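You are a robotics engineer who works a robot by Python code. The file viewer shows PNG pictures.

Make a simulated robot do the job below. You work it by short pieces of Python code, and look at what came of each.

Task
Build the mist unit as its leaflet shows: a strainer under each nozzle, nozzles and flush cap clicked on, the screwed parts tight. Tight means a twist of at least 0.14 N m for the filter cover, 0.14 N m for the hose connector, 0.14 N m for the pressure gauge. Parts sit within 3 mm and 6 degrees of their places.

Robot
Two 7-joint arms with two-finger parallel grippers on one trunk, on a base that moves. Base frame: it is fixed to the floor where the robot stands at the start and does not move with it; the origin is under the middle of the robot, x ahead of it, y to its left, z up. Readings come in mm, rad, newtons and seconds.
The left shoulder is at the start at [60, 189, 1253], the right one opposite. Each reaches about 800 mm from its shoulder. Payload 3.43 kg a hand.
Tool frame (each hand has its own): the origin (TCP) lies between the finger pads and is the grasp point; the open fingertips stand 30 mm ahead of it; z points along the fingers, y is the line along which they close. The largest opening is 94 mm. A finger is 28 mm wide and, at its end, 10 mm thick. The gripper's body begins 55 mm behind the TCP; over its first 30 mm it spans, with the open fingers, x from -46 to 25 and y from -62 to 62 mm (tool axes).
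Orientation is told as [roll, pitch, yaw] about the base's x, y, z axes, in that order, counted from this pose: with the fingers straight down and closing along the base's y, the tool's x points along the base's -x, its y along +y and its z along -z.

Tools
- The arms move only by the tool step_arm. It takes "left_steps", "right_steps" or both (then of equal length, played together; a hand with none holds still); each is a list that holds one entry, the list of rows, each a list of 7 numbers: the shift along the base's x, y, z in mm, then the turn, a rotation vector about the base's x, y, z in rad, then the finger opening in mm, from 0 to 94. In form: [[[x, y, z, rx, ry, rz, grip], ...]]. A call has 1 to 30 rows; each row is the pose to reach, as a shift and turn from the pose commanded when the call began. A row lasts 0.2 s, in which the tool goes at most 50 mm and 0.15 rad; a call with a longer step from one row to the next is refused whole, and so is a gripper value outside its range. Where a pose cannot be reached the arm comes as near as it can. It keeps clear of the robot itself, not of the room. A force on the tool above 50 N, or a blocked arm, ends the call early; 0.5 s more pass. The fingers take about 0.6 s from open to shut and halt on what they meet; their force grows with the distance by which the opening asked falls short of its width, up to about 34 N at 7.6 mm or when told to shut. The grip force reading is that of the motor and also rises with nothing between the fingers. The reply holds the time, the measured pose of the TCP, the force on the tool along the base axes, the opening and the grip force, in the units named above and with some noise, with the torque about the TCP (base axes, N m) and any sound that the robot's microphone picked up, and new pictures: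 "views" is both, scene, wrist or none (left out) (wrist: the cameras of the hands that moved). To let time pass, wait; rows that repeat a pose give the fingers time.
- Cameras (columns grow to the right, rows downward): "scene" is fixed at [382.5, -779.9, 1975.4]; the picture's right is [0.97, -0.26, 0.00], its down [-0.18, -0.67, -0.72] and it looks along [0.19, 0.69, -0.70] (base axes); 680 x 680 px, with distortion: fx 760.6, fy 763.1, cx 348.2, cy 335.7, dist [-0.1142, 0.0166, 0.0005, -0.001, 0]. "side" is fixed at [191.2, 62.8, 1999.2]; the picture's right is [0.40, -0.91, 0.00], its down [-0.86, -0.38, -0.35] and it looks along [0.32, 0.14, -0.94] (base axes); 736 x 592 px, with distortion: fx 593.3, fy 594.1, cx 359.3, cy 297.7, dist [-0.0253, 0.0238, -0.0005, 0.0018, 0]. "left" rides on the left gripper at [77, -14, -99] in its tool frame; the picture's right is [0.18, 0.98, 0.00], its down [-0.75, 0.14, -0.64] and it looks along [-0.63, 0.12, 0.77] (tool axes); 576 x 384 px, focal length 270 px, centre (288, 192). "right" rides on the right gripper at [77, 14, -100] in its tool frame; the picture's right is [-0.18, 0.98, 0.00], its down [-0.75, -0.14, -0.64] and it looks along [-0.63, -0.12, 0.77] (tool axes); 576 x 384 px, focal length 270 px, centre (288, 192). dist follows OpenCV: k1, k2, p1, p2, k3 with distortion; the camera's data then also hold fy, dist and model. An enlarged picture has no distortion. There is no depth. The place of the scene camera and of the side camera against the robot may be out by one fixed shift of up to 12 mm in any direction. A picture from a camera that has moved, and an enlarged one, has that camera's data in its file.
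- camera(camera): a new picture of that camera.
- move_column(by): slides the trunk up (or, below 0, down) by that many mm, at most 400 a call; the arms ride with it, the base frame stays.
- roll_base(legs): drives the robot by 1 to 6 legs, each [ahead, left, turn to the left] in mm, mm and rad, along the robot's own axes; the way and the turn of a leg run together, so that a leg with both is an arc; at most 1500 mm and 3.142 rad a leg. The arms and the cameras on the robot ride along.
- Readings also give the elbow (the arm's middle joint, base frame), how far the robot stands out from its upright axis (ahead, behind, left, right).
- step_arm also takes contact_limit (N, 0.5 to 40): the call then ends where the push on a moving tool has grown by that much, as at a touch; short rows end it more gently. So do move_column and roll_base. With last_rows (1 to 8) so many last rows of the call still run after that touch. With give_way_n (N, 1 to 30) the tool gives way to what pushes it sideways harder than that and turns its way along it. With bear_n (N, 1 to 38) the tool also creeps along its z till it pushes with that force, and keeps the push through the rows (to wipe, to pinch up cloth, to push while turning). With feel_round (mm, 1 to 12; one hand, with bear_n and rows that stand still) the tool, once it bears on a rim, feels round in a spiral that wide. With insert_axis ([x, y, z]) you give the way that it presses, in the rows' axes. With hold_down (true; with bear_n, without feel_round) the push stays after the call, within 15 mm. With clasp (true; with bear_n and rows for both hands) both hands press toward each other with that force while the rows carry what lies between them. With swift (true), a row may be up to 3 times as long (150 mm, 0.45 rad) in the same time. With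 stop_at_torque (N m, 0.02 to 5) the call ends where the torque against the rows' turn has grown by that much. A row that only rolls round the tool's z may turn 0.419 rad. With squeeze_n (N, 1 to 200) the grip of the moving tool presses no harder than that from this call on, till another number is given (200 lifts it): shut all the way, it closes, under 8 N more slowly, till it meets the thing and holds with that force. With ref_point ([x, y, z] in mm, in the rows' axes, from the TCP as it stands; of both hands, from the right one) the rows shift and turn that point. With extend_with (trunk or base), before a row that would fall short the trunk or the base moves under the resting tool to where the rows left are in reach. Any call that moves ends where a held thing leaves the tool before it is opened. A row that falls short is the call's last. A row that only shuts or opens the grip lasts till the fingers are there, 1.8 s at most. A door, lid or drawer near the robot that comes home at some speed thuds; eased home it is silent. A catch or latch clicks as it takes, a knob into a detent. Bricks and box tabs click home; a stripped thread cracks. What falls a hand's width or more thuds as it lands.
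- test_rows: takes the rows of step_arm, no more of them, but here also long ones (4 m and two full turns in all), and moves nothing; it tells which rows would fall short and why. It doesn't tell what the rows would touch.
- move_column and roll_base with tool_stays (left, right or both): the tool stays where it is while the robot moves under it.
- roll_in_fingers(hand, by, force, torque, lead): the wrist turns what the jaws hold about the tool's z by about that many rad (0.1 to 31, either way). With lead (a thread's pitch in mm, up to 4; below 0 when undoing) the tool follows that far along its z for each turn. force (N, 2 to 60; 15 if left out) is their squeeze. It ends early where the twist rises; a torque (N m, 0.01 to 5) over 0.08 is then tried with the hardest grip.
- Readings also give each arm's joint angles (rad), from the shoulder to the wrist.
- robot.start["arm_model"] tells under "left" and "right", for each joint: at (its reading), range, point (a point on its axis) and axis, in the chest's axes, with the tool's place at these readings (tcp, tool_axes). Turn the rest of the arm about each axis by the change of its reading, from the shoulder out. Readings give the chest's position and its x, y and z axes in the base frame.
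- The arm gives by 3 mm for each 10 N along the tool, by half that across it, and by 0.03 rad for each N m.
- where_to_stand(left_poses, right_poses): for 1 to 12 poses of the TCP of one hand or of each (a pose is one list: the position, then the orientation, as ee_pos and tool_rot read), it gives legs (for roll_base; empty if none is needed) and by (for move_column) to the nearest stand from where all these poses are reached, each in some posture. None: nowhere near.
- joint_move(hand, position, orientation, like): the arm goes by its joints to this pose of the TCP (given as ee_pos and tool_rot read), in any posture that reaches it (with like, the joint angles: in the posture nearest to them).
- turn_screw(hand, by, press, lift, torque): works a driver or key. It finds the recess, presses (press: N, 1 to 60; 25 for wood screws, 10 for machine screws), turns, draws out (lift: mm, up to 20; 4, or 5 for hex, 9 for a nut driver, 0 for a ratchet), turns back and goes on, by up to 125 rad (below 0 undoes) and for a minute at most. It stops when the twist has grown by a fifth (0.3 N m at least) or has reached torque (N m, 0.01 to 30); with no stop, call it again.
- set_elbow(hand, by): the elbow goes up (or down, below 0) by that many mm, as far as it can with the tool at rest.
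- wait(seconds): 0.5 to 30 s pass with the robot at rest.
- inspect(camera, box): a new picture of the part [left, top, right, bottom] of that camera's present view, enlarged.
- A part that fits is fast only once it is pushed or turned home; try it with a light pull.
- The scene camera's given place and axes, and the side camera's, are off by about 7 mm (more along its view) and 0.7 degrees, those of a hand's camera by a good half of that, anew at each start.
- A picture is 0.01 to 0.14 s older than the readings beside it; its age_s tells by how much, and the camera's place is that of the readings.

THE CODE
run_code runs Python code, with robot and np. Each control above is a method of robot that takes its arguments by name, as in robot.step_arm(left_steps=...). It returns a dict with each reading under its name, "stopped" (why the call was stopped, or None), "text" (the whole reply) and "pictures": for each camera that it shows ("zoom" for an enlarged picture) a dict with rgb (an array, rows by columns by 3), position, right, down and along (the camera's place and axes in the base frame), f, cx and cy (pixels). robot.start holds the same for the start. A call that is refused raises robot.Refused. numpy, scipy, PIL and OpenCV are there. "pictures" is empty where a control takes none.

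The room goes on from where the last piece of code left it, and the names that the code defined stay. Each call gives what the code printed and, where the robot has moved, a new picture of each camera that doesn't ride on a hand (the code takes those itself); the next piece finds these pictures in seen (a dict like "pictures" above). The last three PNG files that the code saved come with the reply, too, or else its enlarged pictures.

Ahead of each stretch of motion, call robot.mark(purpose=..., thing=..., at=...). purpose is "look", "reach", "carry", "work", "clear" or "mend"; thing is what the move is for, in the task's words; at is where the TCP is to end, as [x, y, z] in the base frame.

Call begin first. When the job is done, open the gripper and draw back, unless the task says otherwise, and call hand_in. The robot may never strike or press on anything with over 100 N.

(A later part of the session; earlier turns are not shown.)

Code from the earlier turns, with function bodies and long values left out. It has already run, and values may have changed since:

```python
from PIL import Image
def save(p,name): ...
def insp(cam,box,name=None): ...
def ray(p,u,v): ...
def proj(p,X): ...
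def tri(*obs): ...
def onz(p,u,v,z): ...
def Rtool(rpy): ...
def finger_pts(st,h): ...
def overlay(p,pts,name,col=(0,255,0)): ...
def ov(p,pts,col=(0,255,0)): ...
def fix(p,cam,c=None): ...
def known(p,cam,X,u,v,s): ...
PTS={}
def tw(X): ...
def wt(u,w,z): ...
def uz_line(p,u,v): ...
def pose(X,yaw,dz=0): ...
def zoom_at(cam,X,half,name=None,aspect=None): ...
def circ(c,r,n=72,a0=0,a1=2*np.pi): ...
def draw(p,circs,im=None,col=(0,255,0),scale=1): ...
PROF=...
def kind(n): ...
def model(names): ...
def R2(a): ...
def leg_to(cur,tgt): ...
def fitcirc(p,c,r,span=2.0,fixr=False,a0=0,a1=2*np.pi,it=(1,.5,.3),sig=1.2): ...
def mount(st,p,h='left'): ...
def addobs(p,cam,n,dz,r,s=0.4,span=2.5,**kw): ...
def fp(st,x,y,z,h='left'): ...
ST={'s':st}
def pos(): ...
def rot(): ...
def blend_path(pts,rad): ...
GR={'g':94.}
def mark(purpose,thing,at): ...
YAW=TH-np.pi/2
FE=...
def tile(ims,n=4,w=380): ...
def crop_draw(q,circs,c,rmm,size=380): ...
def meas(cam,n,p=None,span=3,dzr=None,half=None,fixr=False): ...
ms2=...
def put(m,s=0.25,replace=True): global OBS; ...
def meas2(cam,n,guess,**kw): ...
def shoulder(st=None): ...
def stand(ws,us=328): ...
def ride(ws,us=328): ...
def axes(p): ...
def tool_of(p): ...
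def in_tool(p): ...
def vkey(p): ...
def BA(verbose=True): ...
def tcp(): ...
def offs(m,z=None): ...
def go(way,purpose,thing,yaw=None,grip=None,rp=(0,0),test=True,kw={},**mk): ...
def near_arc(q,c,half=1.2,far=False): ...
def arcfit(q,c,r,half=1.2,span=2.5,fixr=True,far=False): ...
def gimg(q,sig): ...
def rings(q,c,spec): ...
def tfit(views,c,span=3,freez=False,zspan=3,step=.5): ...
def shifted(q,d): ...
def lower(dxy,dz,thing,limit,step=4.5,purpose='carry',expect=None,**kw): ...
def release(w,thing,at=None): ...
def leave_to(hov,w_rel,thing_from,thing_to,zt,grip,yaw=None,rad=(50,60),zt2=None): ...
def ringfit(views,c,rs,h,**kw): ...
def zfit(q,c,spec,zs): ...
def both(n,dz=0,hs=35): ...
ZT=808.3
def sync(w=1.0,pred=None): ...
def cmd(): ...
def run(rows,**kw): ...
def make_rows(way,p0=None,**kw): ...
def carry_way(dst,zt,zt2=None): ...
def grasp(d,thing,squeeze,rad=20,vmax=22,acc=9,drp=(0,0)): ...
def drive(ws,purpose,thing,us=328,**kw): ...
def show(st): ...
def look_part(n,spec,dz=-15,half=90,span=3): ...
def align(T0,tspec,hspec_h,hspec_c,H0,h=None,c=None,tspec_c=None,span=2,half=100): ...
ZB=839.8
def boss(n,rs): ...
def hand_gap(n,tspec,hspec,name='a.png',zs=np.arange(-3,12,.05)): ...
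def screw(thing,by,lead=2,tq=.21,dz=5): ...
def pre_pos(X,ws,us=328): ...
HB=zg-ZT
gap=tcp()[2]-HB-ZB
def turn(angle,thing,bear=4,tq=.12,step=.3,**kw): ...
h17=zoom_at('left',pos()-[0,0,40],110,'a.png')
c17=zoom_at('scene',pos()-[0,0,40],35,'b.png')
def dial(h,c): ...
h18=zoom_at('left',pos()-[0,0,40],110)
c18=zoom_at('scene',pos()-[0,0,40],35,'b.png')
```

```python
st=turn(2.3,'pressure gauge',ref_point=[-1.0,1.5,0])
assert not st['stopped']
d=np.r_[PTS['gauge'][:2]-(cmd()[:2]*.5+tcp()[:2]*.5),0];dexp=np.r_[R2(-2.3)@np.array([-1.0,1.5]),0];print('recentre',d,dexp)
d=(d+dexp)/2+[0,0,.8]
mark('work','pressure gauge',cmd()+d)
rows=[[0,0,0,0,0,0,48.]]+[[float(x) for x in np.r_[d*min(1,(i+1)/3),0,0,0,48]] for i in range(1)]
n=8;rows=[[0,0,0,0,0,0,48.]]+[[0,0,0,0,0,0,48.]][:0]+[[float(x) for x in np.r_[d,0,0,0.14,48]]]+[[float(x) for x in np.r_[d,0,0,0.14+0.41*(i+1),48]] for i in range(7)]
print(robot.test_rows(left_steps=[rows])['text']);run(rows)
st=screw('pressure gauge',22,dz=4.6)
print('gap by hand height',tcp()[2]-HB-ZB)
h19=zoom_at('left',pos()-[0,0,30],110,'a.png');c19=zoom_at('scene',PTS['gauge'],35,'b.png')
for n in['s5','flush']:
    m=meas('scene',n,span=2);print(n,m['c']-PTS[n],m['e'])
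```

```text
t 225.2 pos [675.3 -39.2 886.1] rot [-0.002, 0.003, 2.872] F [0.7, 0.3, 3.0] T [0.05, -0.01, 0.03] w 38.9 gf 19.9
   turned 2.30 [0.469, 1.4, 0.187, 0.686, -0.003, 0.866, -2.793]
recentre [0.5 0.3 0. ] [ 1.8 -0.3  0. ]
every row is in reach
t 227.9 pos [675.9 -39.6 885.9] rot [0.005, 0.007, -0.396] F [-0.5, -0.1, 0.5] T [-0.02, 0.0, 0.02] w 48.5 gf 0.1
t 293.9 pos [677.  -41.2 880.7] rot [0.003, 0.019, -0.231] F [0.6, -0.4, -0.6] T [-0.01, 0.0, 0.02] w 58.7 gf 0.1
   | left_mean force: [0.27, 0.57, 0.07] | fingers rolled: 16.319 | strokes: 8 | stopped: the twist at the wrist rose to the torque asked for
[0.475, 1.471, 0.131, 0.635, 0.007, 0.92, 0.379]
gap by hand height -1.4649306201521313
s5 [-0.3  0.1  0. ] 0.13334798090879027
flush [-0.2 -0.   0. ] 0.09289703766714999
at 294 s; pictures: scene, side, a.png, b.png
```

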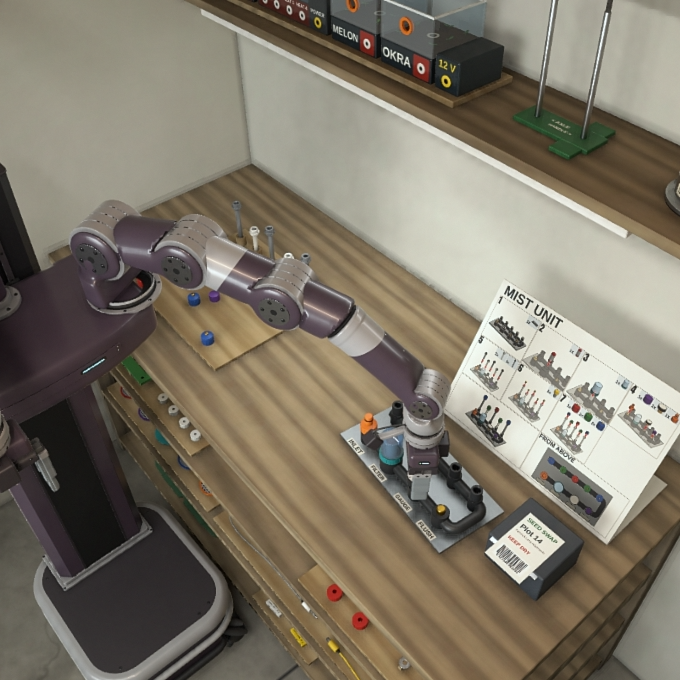

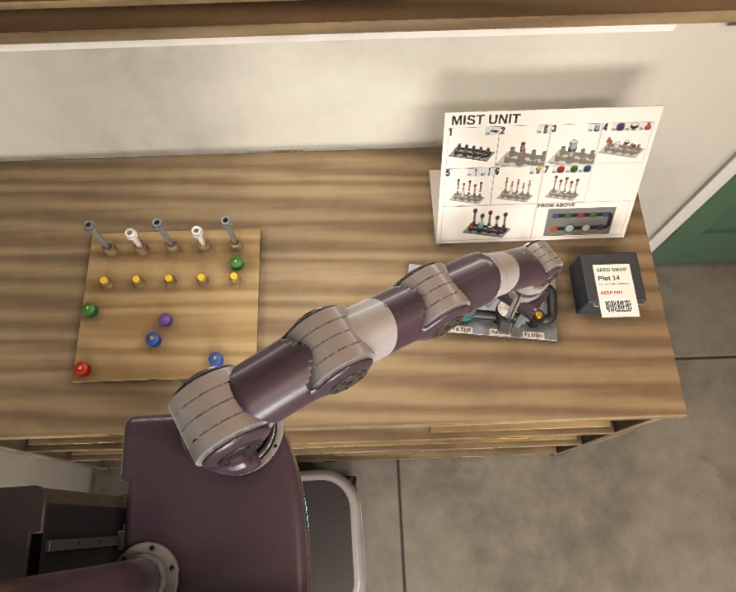

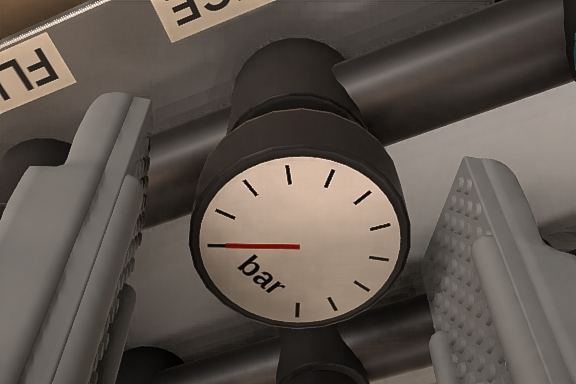

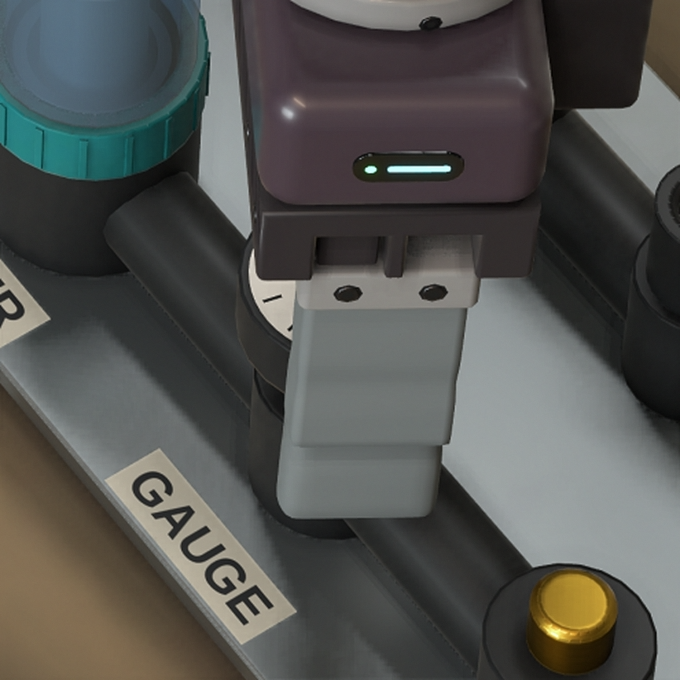

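```python
PTS['purple']=np.array([382.2,603.2,824.5])
hov=PTS['purple']+[0,0,30+16]
st=go(carry_way(hov,975,950),'reach','flush cap',yaw=YAW+.75,grip=40,rad=[55,70],rspan=(.12,.9));print(hov,cmd(),tcp(),st['left_joint angles'])
PUR=[(-.4,12.45,3.1),(-16.2,12.5,1.1)]
d,im=look_part('purple',PUR,dz=-8);Image.fromarray(im[0]).save('a.png')
c20=zoom_at('scene',PTS['gauge'],30,'b.png');q=fix(c20,'scene');c,r,e=fitcirc(q,np.r_[PTS['gauge'][:2],ZB+29.9],18.1,span=2)
s20=zoom_at('side',PTS['gauge'],30);q2=fix(s20,'side');c2,r2,e2=fitcirc(q2,np.r_[PTS['gauge'][:2],ZB+29.9],18.1,span=2)
X,e=tri((q,*proj(q,c)),(q2,*proj(q2,c2)));print('gauge dial',X-PTS['gauge'],'gap',X[2]-29.9-ZB,r,r2)
```

```text
t 299.3 pos [380.6 603.8 871. ] rot [-0.006, -0.001, -0.36] F [-0.9, -0.2, 0.4] T [-0.03, -0.01, 0.02] w 40.7 gf 0.1
[382.2 603.2 870.5] [381.9 603.7 870.5] [381.4 604.5 870.6] [2.225, 0.812, 0.696, 1.443, 0.002, 0.194, -1.499]
purple hand camera offset [  1.5  -1.4 -46.1] by map [  0.8  -1.3 -46.1]
gauge dial [-0.2 -0.2 19.5] gap 0.4372361538137284 18.063298188680886 18.049586663098296
at 299 s; pictures: scene, side, a.png, b.png
```

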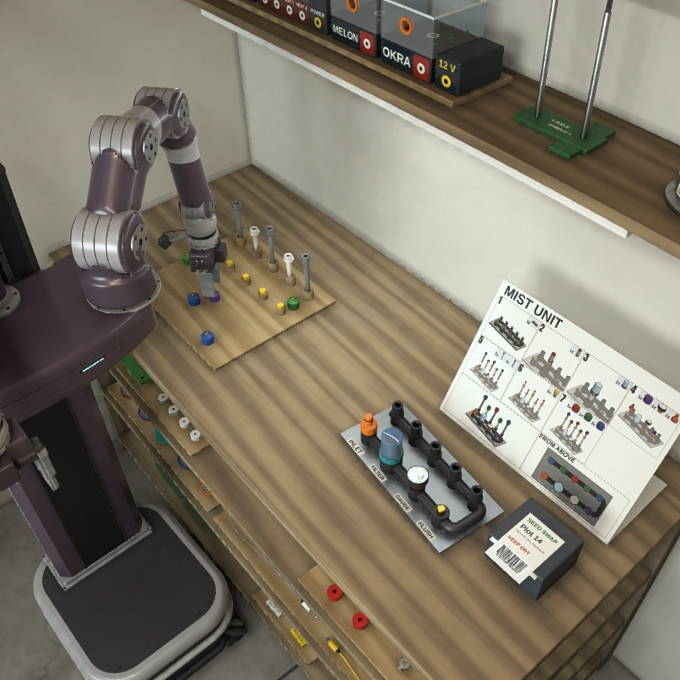

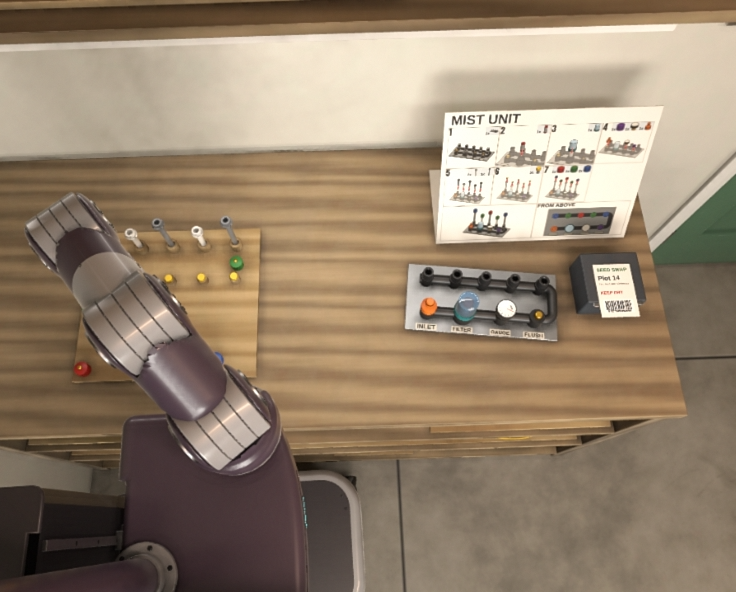

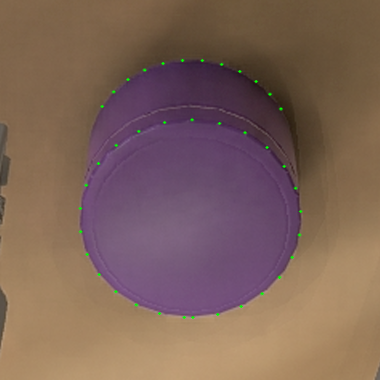

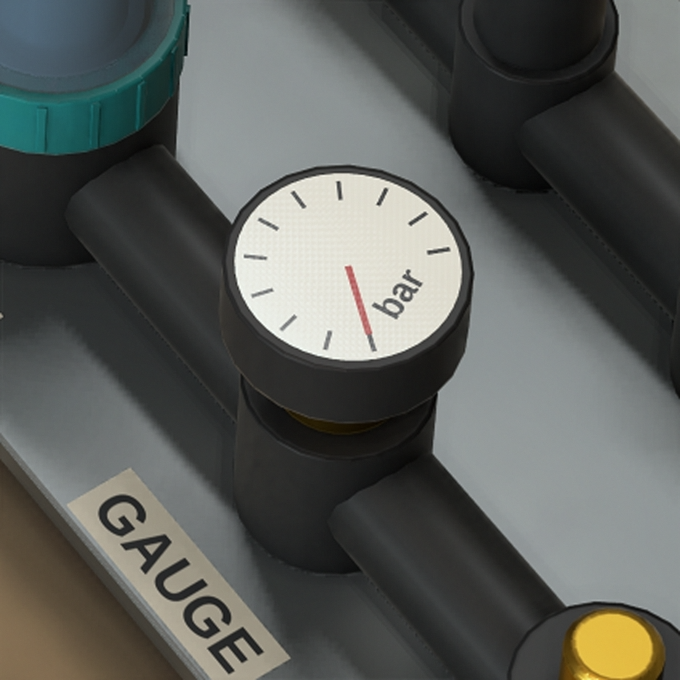

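```python
st=grasp([1.1,-1.3,ZT+33-870.5],'flush cap',34)
zg=(tcp()[2]+cmd()[2])/2;print('grip z',zg)
assert 20<st['left_gripper_width']<27
HB=zg-ZT
dst=PTS['flush']+[-.2,0,6+HB]
st=go([cmd()+[0,0,95],wt(590,60,950)],'carry','flush cap',yaw=YAW,rad=[75],rspan=(.15,.95));assert st is not None
drive(2,'carry','flush cap')
st=go([np.r_[dst[:2],950],dst],'carry','flush cap',yaw=YAW,rad=[40]);print(dst,cmd(),tcp(),st['left_joint angles'])
h21=zoom_at('left',pos()-[0,0,35],100,'b.png');c21=zoom_at('scene',pos()-[0,0,35],30,'c.png')
d=align(PTS['flush'],boss('flush',8),[(0,12.5,1.0),(15.8,12.45,2.0)],[(0,12.5,.6),(15.8,12.45,.6)],tcp()-[0,0,HB],h=h21,c=c21)
```

```text
t 300.9 pos [383.1 603.4 842.5] rot [-0.008, 0.0, -0.36] F [-0.2, -0.5, -0.8] T [-0.01, 0.0, 0.01] w 23.2 gf 33.9
grip z 841.5084125994231
t 304.1 pos [500.  314.6 954.6] rot [-0.005, 0.002, -1.107] F [0.1, 0.0, -0.1] T [0.0, 0.0, -0.01] w 23.2 gf 34.0
t 305.9 pos [566.4 184.4 952.3] rot [-0.006, 0.002, -1.106] F [0.7, 0.2, 0.3] T [0.02, 0.0, -0.02] w 23.2 gf 33.9
   shoulder [324.6  -1.2] heading err -0.001
t 308.4 pos [ 698.9 -105.1  889.1] rot [-0.005, 0.002, -1.104] F [0.0, -0.3, 0.2] T [-0.01, 0.02, 0.01] w 23.2 gf 34.1
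[ 699.6 -104.6  889.9] [ 699.3 -104.6  889.5] [ 698.8 -104.5  888.5] [0.532, 1.077, 0.41, 1.093, 0.007, 0.562, -0.557]
target shift hand [-0.9 -1.2] scene [-0.1 -0.7] | held [ 699.2 -102.5  853.8] rel. TCP [ -0.4   0.3 -34.1] | to go [ 0.7 -2.1 -3.1]
at 308 s; pictures: scene, side, b.png, c.png, a.png
```

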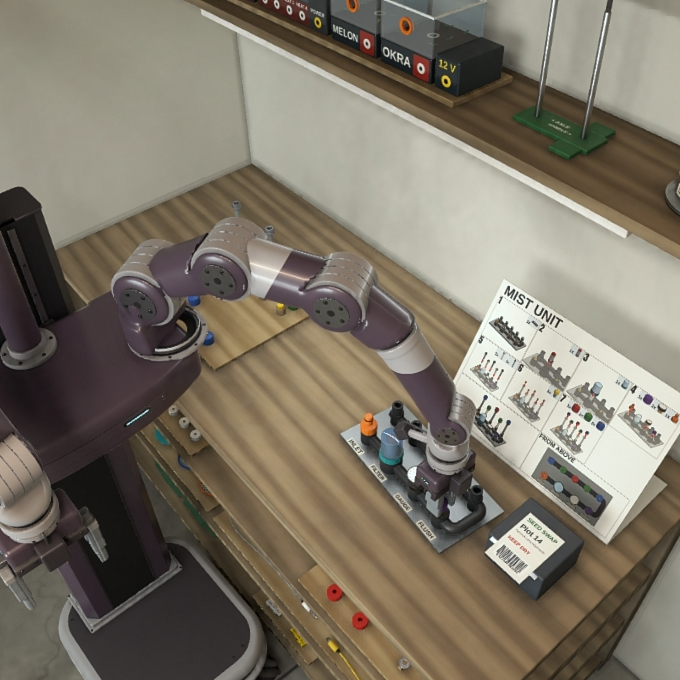

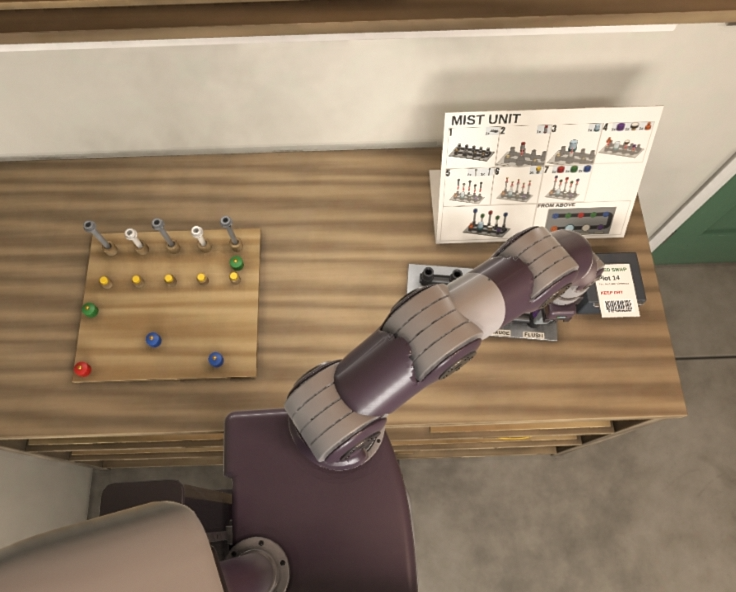

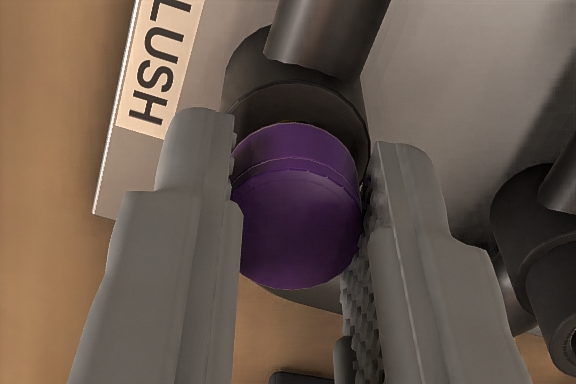

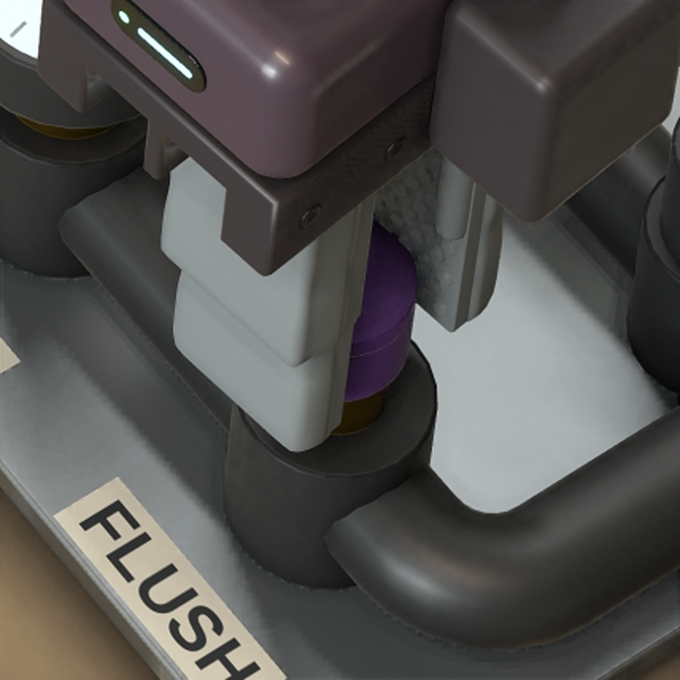

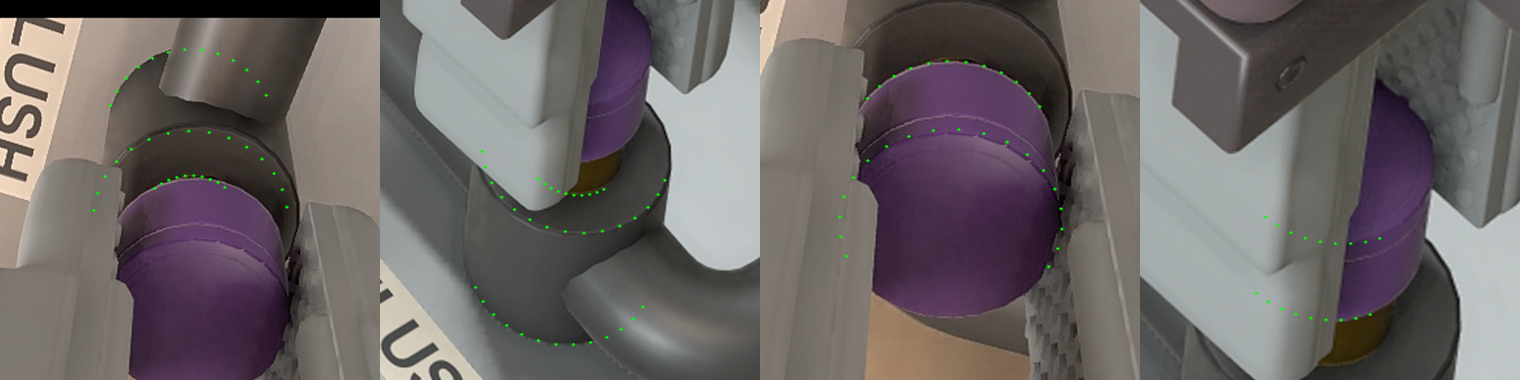

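```python
PTS['gdial']=np.r_[PTS['gauge'][:2]+[-.2,-.2],ZB+30.2];PROF['gdial']=[(0,18.1)];FE['gdial']=(0,18.1)
def hand_shift(names,emax=.12,ims=None,span=2.5):
    "error of the hand camera's given place, from known features"
    p=robot.camera(camera='left')['pictures']['left'];P=tool_of(p)[0]
    A=np.eye(3)/.8**2;b=A@(P-(pos()+P+cmd())/3)
    for n in names:
        m=meas('left',n,span=span)
        if ims is not None: ims.append(m['im'])
        print('   ',n,(m['c']-PTS[n])[:2],'r %.2f e %.2f'%(m['r'],m['e']))
        if m['e']>emax: continue
        o,d=ray(fix(m['p'],'left'),*m['uv']);Mx=(np.eye(3)-np.outer(d,d))/.25**2;A=A+Mx;b=b+Mx@(o-PTS[n])
    return np.linalg.solve(A,b)
def held_rel(dz,r,guess=(0,0),span=2,half=70,**kw):
    "a held part's level circle, dz from the TCP: its offset in base axes"
    h=zoom_at('left',pos()+[0,0,dz],half);P,R=tool_of(h);q=fix(h,'left')
    c,rr,e=fitcirc(q,P+np.r_[guess,dz],r,span=span,**kw);print('    held rel',c-P,'r %.2f e %.2f'%(rr,e))
    return c-P,P,crop_draw(q,[(c,rr)],c,max(r*1.6,15))
ims=[];sh=hand_shift(['s4','s5','gdial'],ims=ims);print(sh)
rel,P,im=held_rel(-HB+15.8,12.45);ims.append(im)
X=P-sh+rel;print('cap',X,'to go',PTS['flush']-X)
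qc=fix(c21,'scene');d0=qc['position']-X;a=np.arctan2(d0[1],d0[0]);c2,r2,e2=fitcirc(qc,X,12.45,span=1.5,fixr=True,a0=a+.2,a1=a+2.4);print('scene',c2,e2);ims.append(crop_draw(qc,[(c2,r2)],c2,20))
Image.fromarray(tile(ims,n=5,w=320)).save('a.png')
```

```text
s4 [ 0.  -0.1] r 11.00 e 0.05
    s5 [-0.1 -0.1] r 10.98 e 0.09
    gdial [ 0.3 -0. ] r 18.10 e 0.04
[ 0.2 -0.1 -0.3]
    held rel [ -0.5   0.4 -17.4] r 12.19 e 0.12
cap [ 698.  -103.5  870.8] to go [  1.9  -1.  -20.1]
scene [ 697.7 -105.4  870.8] 0.17969435765667546
at 308 s; pictures: a.png
```

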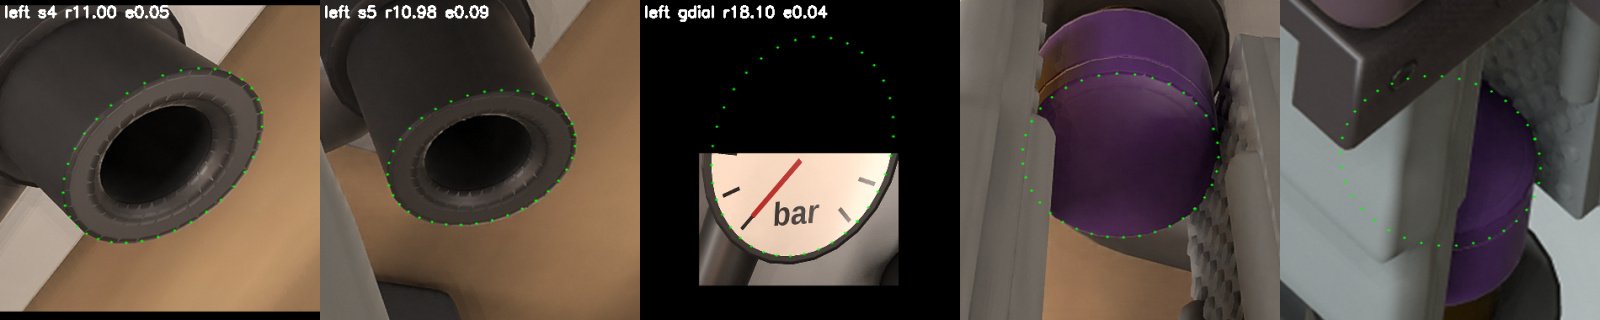

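```python
def press(dxy,dz,thing,limit,expect,step=4,first=1.0,**kw):
    p0=cmd();mark('work',thing,p0+[dxy[0],dxy[1],expect])
    n=int(np.ceil((abs(dz)-first)/step));zs=[-first]+[-first-(abs(dz)-first)*(i+1)/n for i in range(n)]
    rows=[[float(dxy[0]),float(dxy[1]),float(z),0,0,0,GR['g']] for z in zs]
    t0=tcp();st=run(rows,contact_limit=limit,**kw);print('   moved',tcp()-t0);return st
st=press([1.7,-1.0],-25,'flush cap',22,-15.3)
print('gap by hand height',tcp()[2]-HB-ZB)
h22=zoom_at('left',pos()-[0,0,30],90,'a.png');c22=zoom_at('scene',pos()-[0,0,30],25,'b.png')
```

```text
t 310.1 pos [ 700.6 -106.3  873. ] rot [-0.004, -0.002, -1.106] F [-3.4, 1.8, 19.1] T [0.0, 0.05, 0.0] w 23.2 gf 34.0
   | heard: snap
   moved [  1.4  -0.8 -16.2]
gap by hand height -0.7065691422632199
at 310 s; pictures: scene, side, a.png, b.png
```

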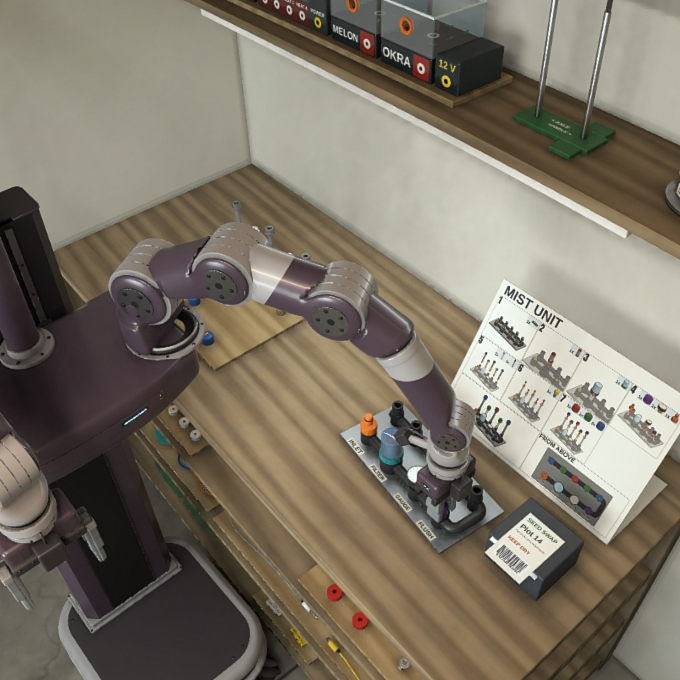

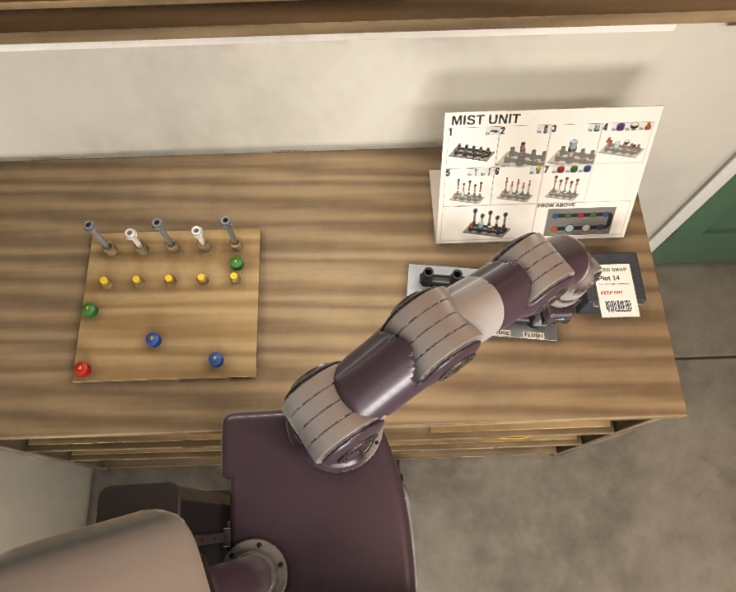

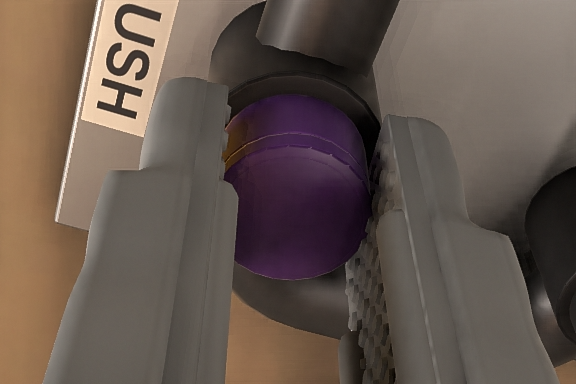

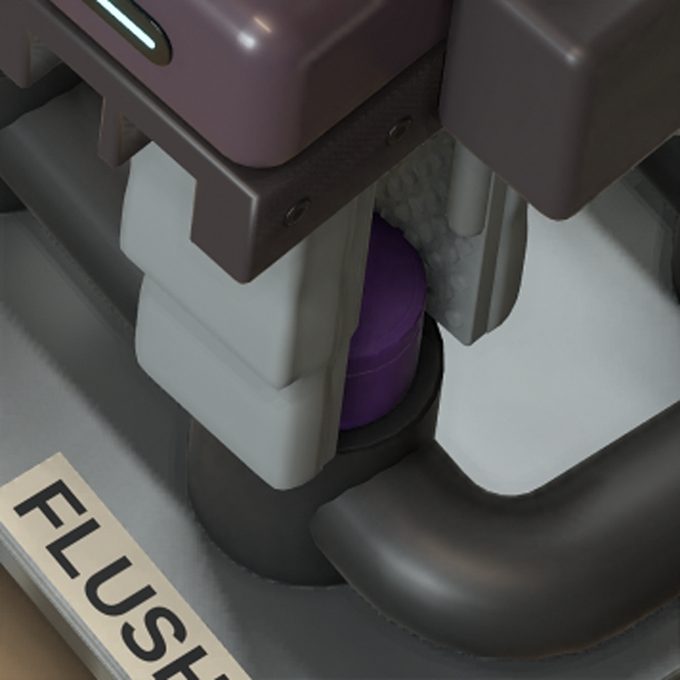

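```python
def tug(thing,extra=1.6):
    F=ST['s']['left_contact_force'][2];up=max(F,0)*0.42+extra
    t0=tcp();mark('work',thing,t0+[0,0,.5])
    rows=[[0,0,float(up*.6),0,0,0,GR['g']],[0,0,float(up),0,0,0,GR['g']]]+[[0,0,float(up),0,0,0,GR['g']]]*2
    st=run(rows);print('   up cmd %.1f, moved'%up,tcp()-t0);return st
st=tug('flush cap',2.0)
c23=zoom_at('scene',pos()-[0,0,30],25,'a.png')
for m in ms2:
    if m['n'] in('r4','r2','r5'):
        q=fix(m['p'],'scene');c=PTS[m['n']];print(m['n'],c)
        for r,z0 in[(9.5,-.5),(9.5,-8),(12.5,-8),(12.5,-11.5)]: print('   r',r,'z',z0+zfit(q,c+[0,0,z0],[(0,r,.9)],np.arange(-1.7,1.7,.05)))
m=ms2[7];q=fix(m['p'],'scene');c=PTS['r4']
Image.fromarray(crop_draw(q,[(c+[0,0,z],r) for z,r in[(-.5,9.5),(-8,9.5),(-8,12.5),(-11,12.5)]],c-[0,0,8],22,700)).save('b.png')
```

```text
t 311.0 pos [ 700.8 -106.3  873. ] rot [-0.016, 0.002, -1.106] F [-3.0, -1.1, -0.5] T [-0.13, 0.21, -0.06] w 23.2 gf 34.2
   | left_mean force: [-3.16, -1.08, -0.64]
   up cmd 10.0, moved [ 0.1 -0.5  0.6]
r2 [505.5 737.7 893.5]
   r 9.5 z -0.5999999999999985
   r 9.5 z -9.7
   r 12.5 z -8.049999999999999
   r 12.5 z -11.399999999999999
r4 [566.9 611.9 893.5]
   r 9.5 z -0.6999999999999986
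   r 9.5 z -9.7
   r 12.5 z -8.099999999999998
   r 12.5 z -11.45
r5 [597.4 549.  933.3]
   r 9.5 z -0.19999999999999818
   r 9.5 z -9.7
   r 12.5 z -7.699999999999998
   r 12.5 z -11.099999999999998
at 311 s; pictures: scene, side, a.png, b.png
```

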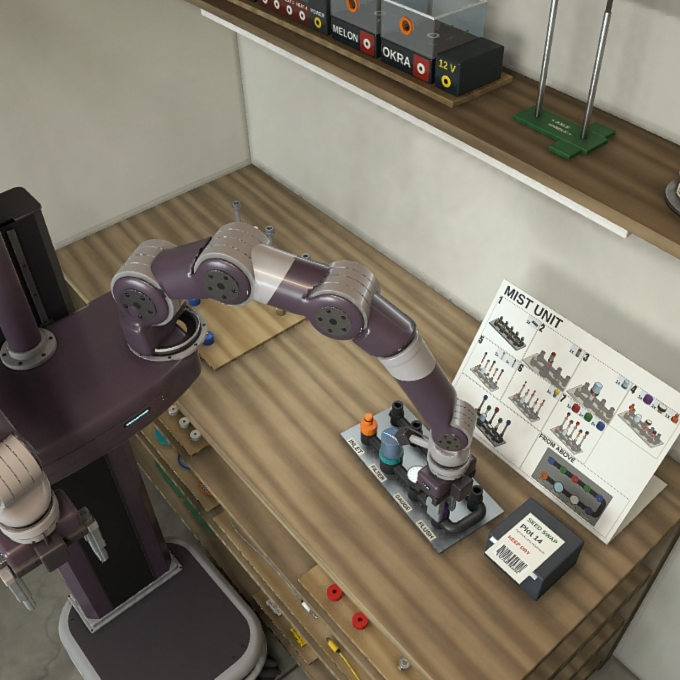

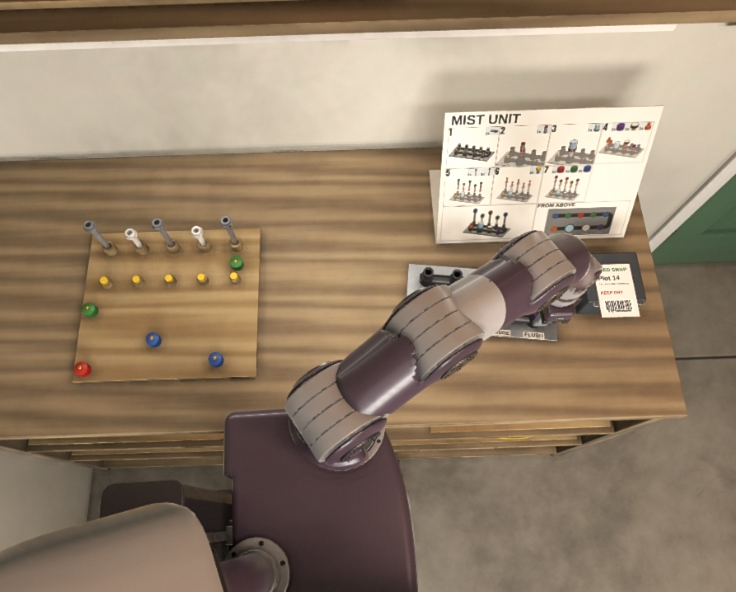

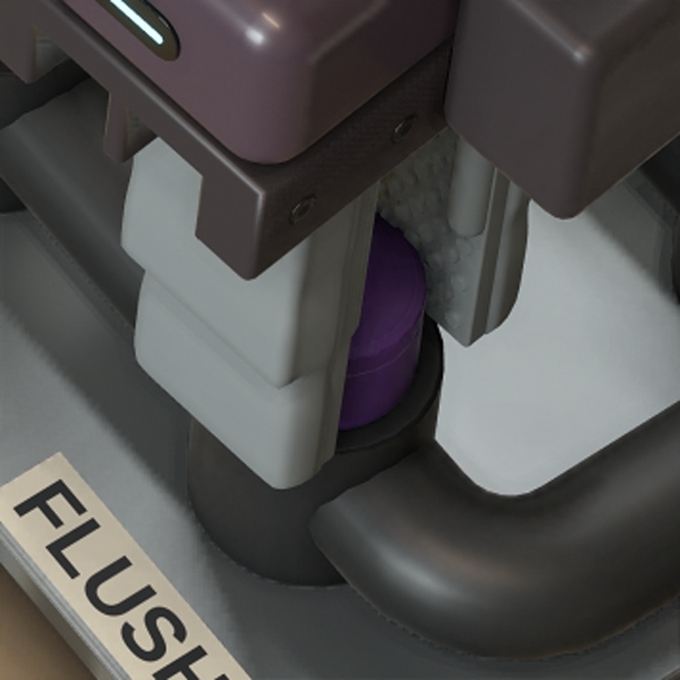

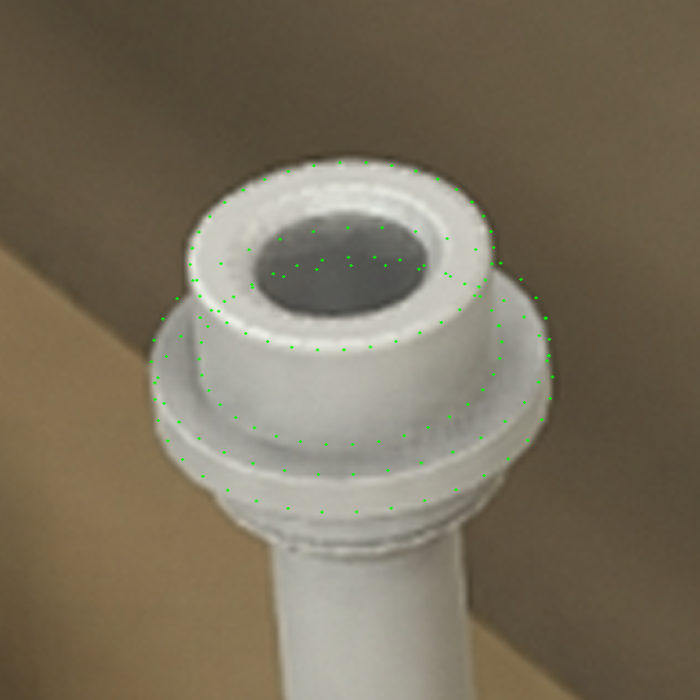

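```python
mark('work','flush cap',tcp())
st=run([[0,0,1.6,0,0,0,0]]*3);print(tcp()[2]-HB-ZB)
c24=zoom_at('scene',PTS['flush'],25,'a.png')
```

```text
t 311.7 pos [ 700.8 -106.2  873. ] rot [-0.016, 0.0, -1.106] F [-1.2, -3.4, -6.0] T [-0.15, 0.15, -0.08] w 23.2 gf 33.8
   | left_mean force: [-2.57, -2.49, -5.35]
-0.10108962782101116
at 312 s; pictures: scene, side, a.png
```

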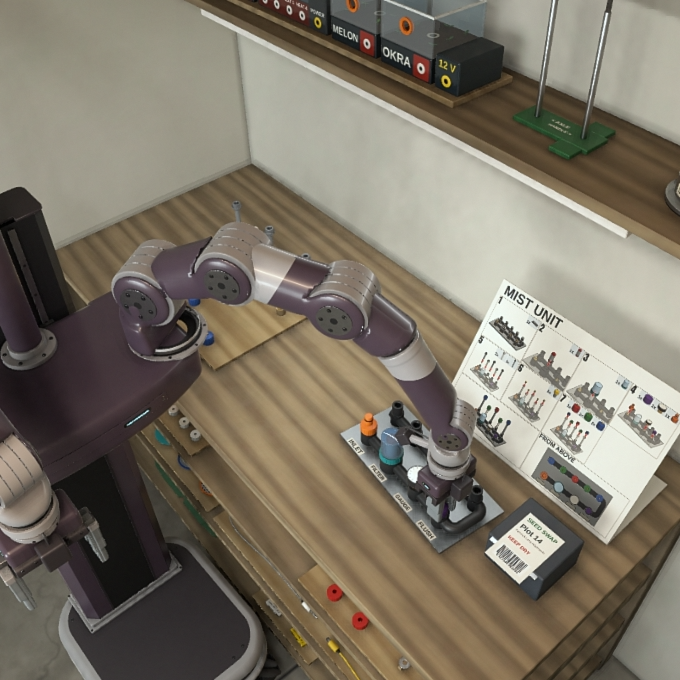

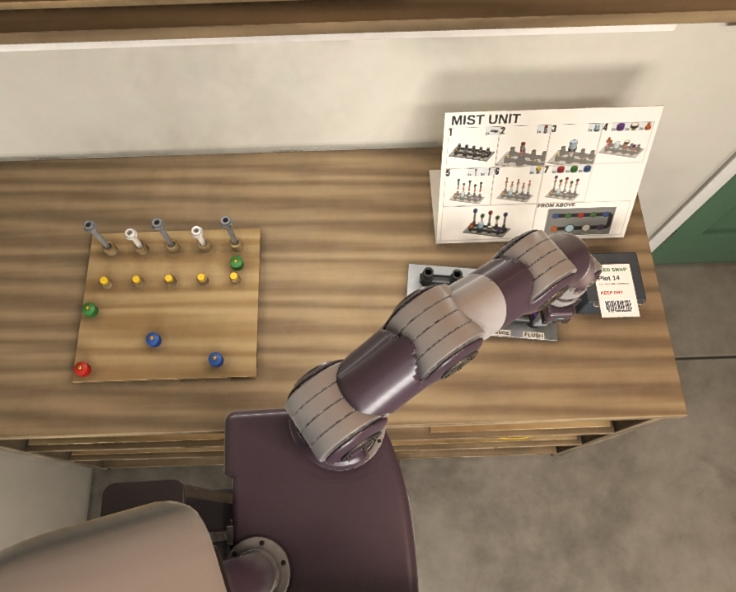

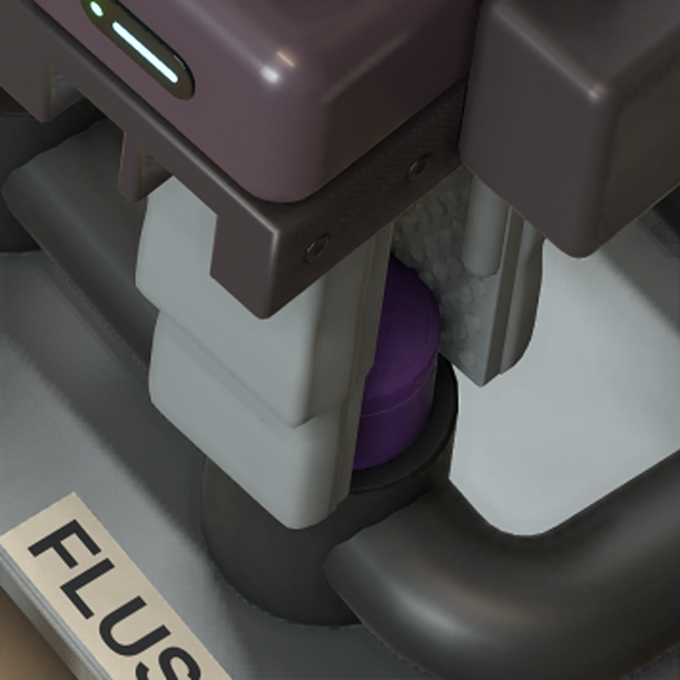

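```python
GR['rp']=np.array([-0.003,0.001])
hov=PTS['r5']+[0,0,40]
st=leave_to(hov,38,'flush cap','long riser',975,36,yaw=YAW,rad=(60,35),zt2=1005);print(hov,cmd(),tcp(),st['left_joint angles'])
FE['rl']=FE['rs']=(-0.5,9.5)
RIS=[(-.5,9.5,3.1),(-8,12.5,1.3),(-11.3,12.5,1.0)]
d,im=look_part('r5',RIS,dz=-5,half=70)
ims=[];sh=hand_shift(['r5','g2','y5'],ims=ims);print(sh)
Image.fromarray(tile(im+ims,n=4)).save('a.png')
save(robot.camera(camera='left')['pictures']['left'],'b.png')
zoom_at('scene',PTS['flush']*.5+PTS['s4']*.5,50,'c.png');
```

```text
t 317.6 pos [600.5 549.4 972.9] rot [-0.002, 0.0, -1.11] F [0.8, 0.3, 0.3] T [-0.02, -0.03, 0.0] w 36.4 gf 0.1
[597.4 549.  973.3] [598.3 549.3 973.5] [600.  549.8 973.9] [2.009, 0.958, 0.337, 1.086, -0.002, 0.761, -2.032]
r5 hand camera offset [ -2.2  -0.2 -40.4] by map [ -2.5  -0.7 -40.6]
    r5 [0.3 0.1] r 9.46 e 0.12
    g2 [-0.4  0.4] r 13.64 e 0.10
    y5 [-0.6  0.5] r 7.52 e 0.04
[-0.5  0.8  1. ]
at 318 s; pictures: scene, side, a.png, b.png, c.png
```

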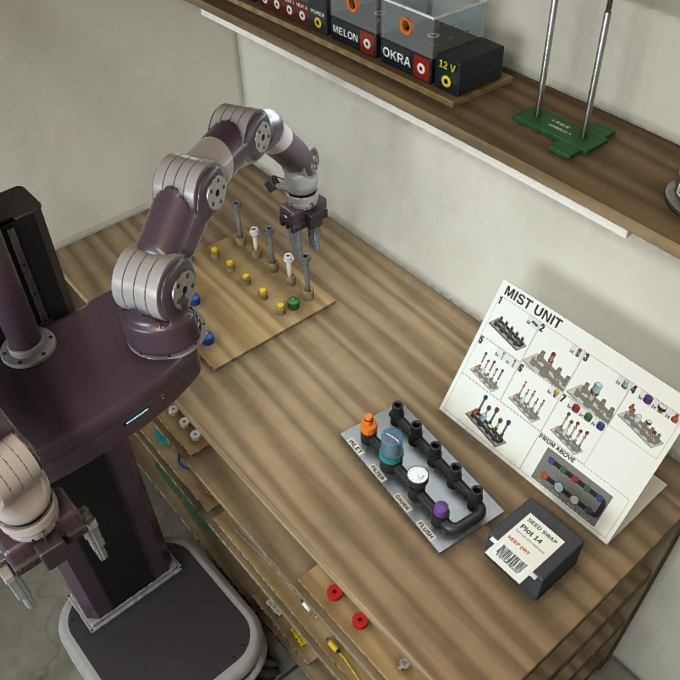

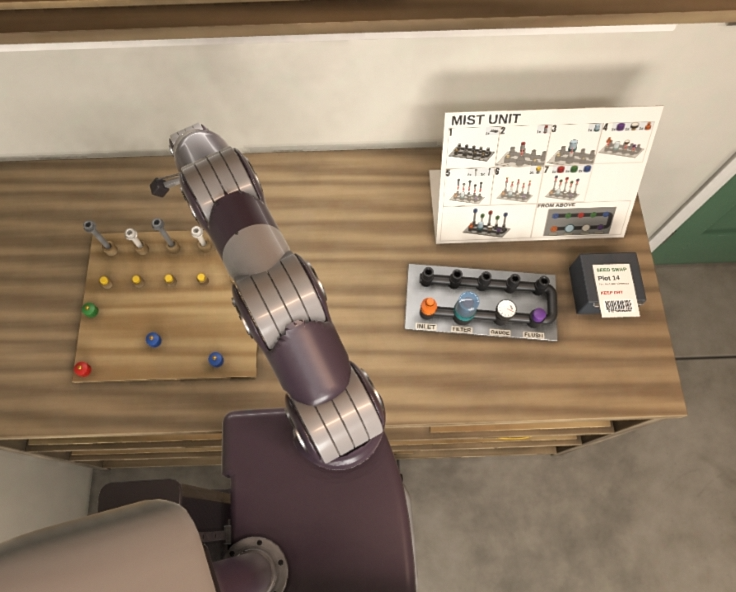

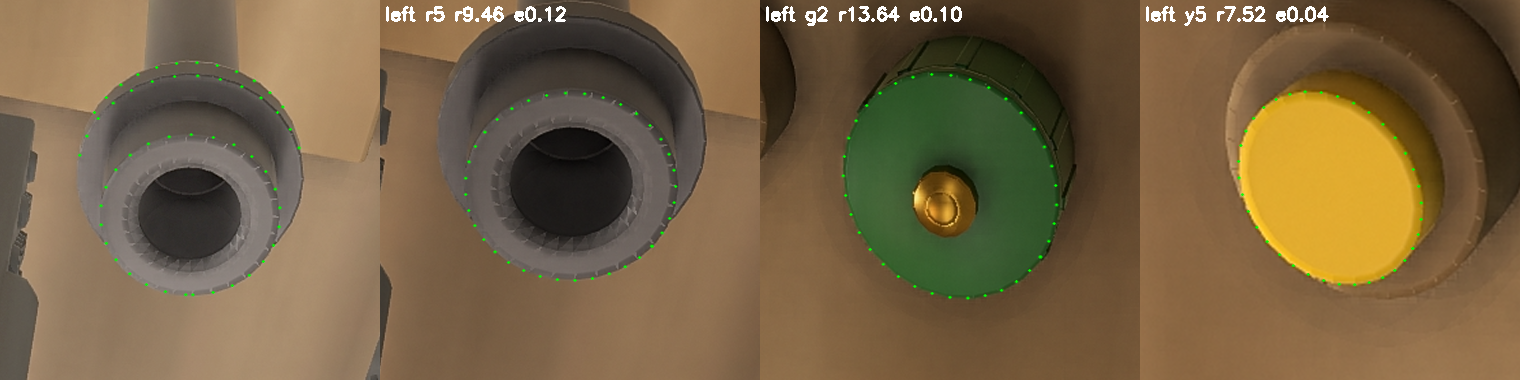

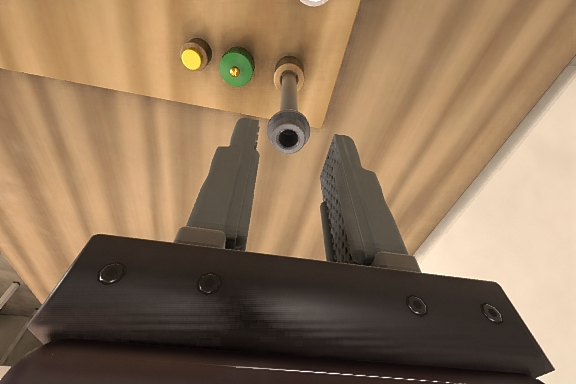

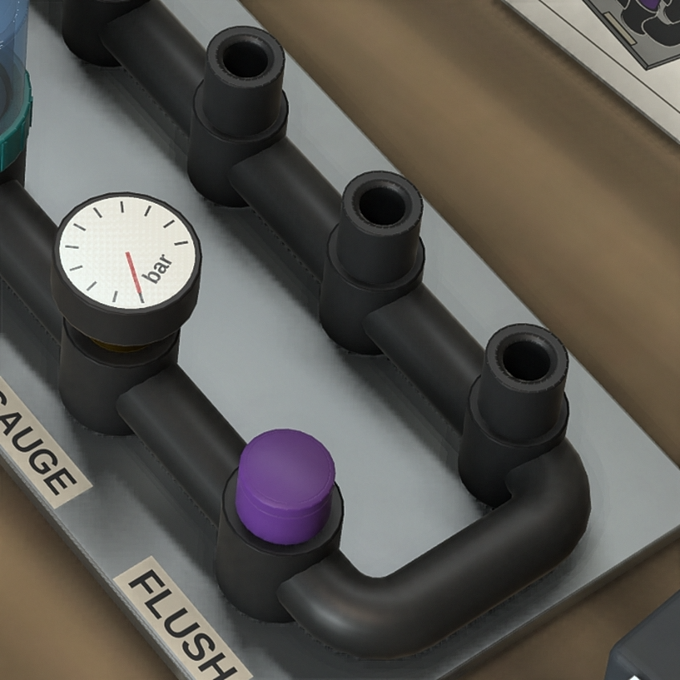

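```python
st=grasp([-2.4,-.3,-17.2],'long riser',34)
zg=(tcp()[2]+cmd()[2])/2;print('grip z',zg,'tips below top',PTS['r5'][2]-(zg-30))
hg=zoom_at('left',pos()-[0,0,28],70,'b.png')
assert 15<st['left_gripper_width']<20
HB=zg-ZT
dst=PTS['s5']+[-.2,0,6+HB]
st=go(carry_way(dst,1032),'carry','long riser',yaw=YAW,rad=[42,17]);print(dst,cmd(),tcp(),st['left_joint angles'])
h25=zoom_at('left',PTS['s5']+[0,0,20],60,'a.png');c25=zoom_at('scene',PTS['s5']+[0,0,10],25,'c.png')
```

```text
t 318.9 pos [595.8 547.9 956.4] rot [-0.005, -0.002, -1.111] F [-0.9, -0.2, 0.1] T [0.01, 0.04, 0.03] w 17.8 gf 34.3
grip z 956.3894585097894 tips below top 6.91091945188532
t 323.7 pos [ 771.4  -90.4 1014.3] rot [-0.003, 0.0, -1.111] F [-1.1, -0.9, -0.2] T [-0.01, 0.01, 0.02] w 17.8 gf 33.9
[ 770.9  -90.6 1013.7] [ 771.2  -90.3 1013.8] [ 771.7  -89.9 1014. ] [0.625, 0.984, 0.258, 0.979, 0.003, 0.92, -0.651]
at 324 s; pictures: scene, side, b.png, a.png, c.png
```

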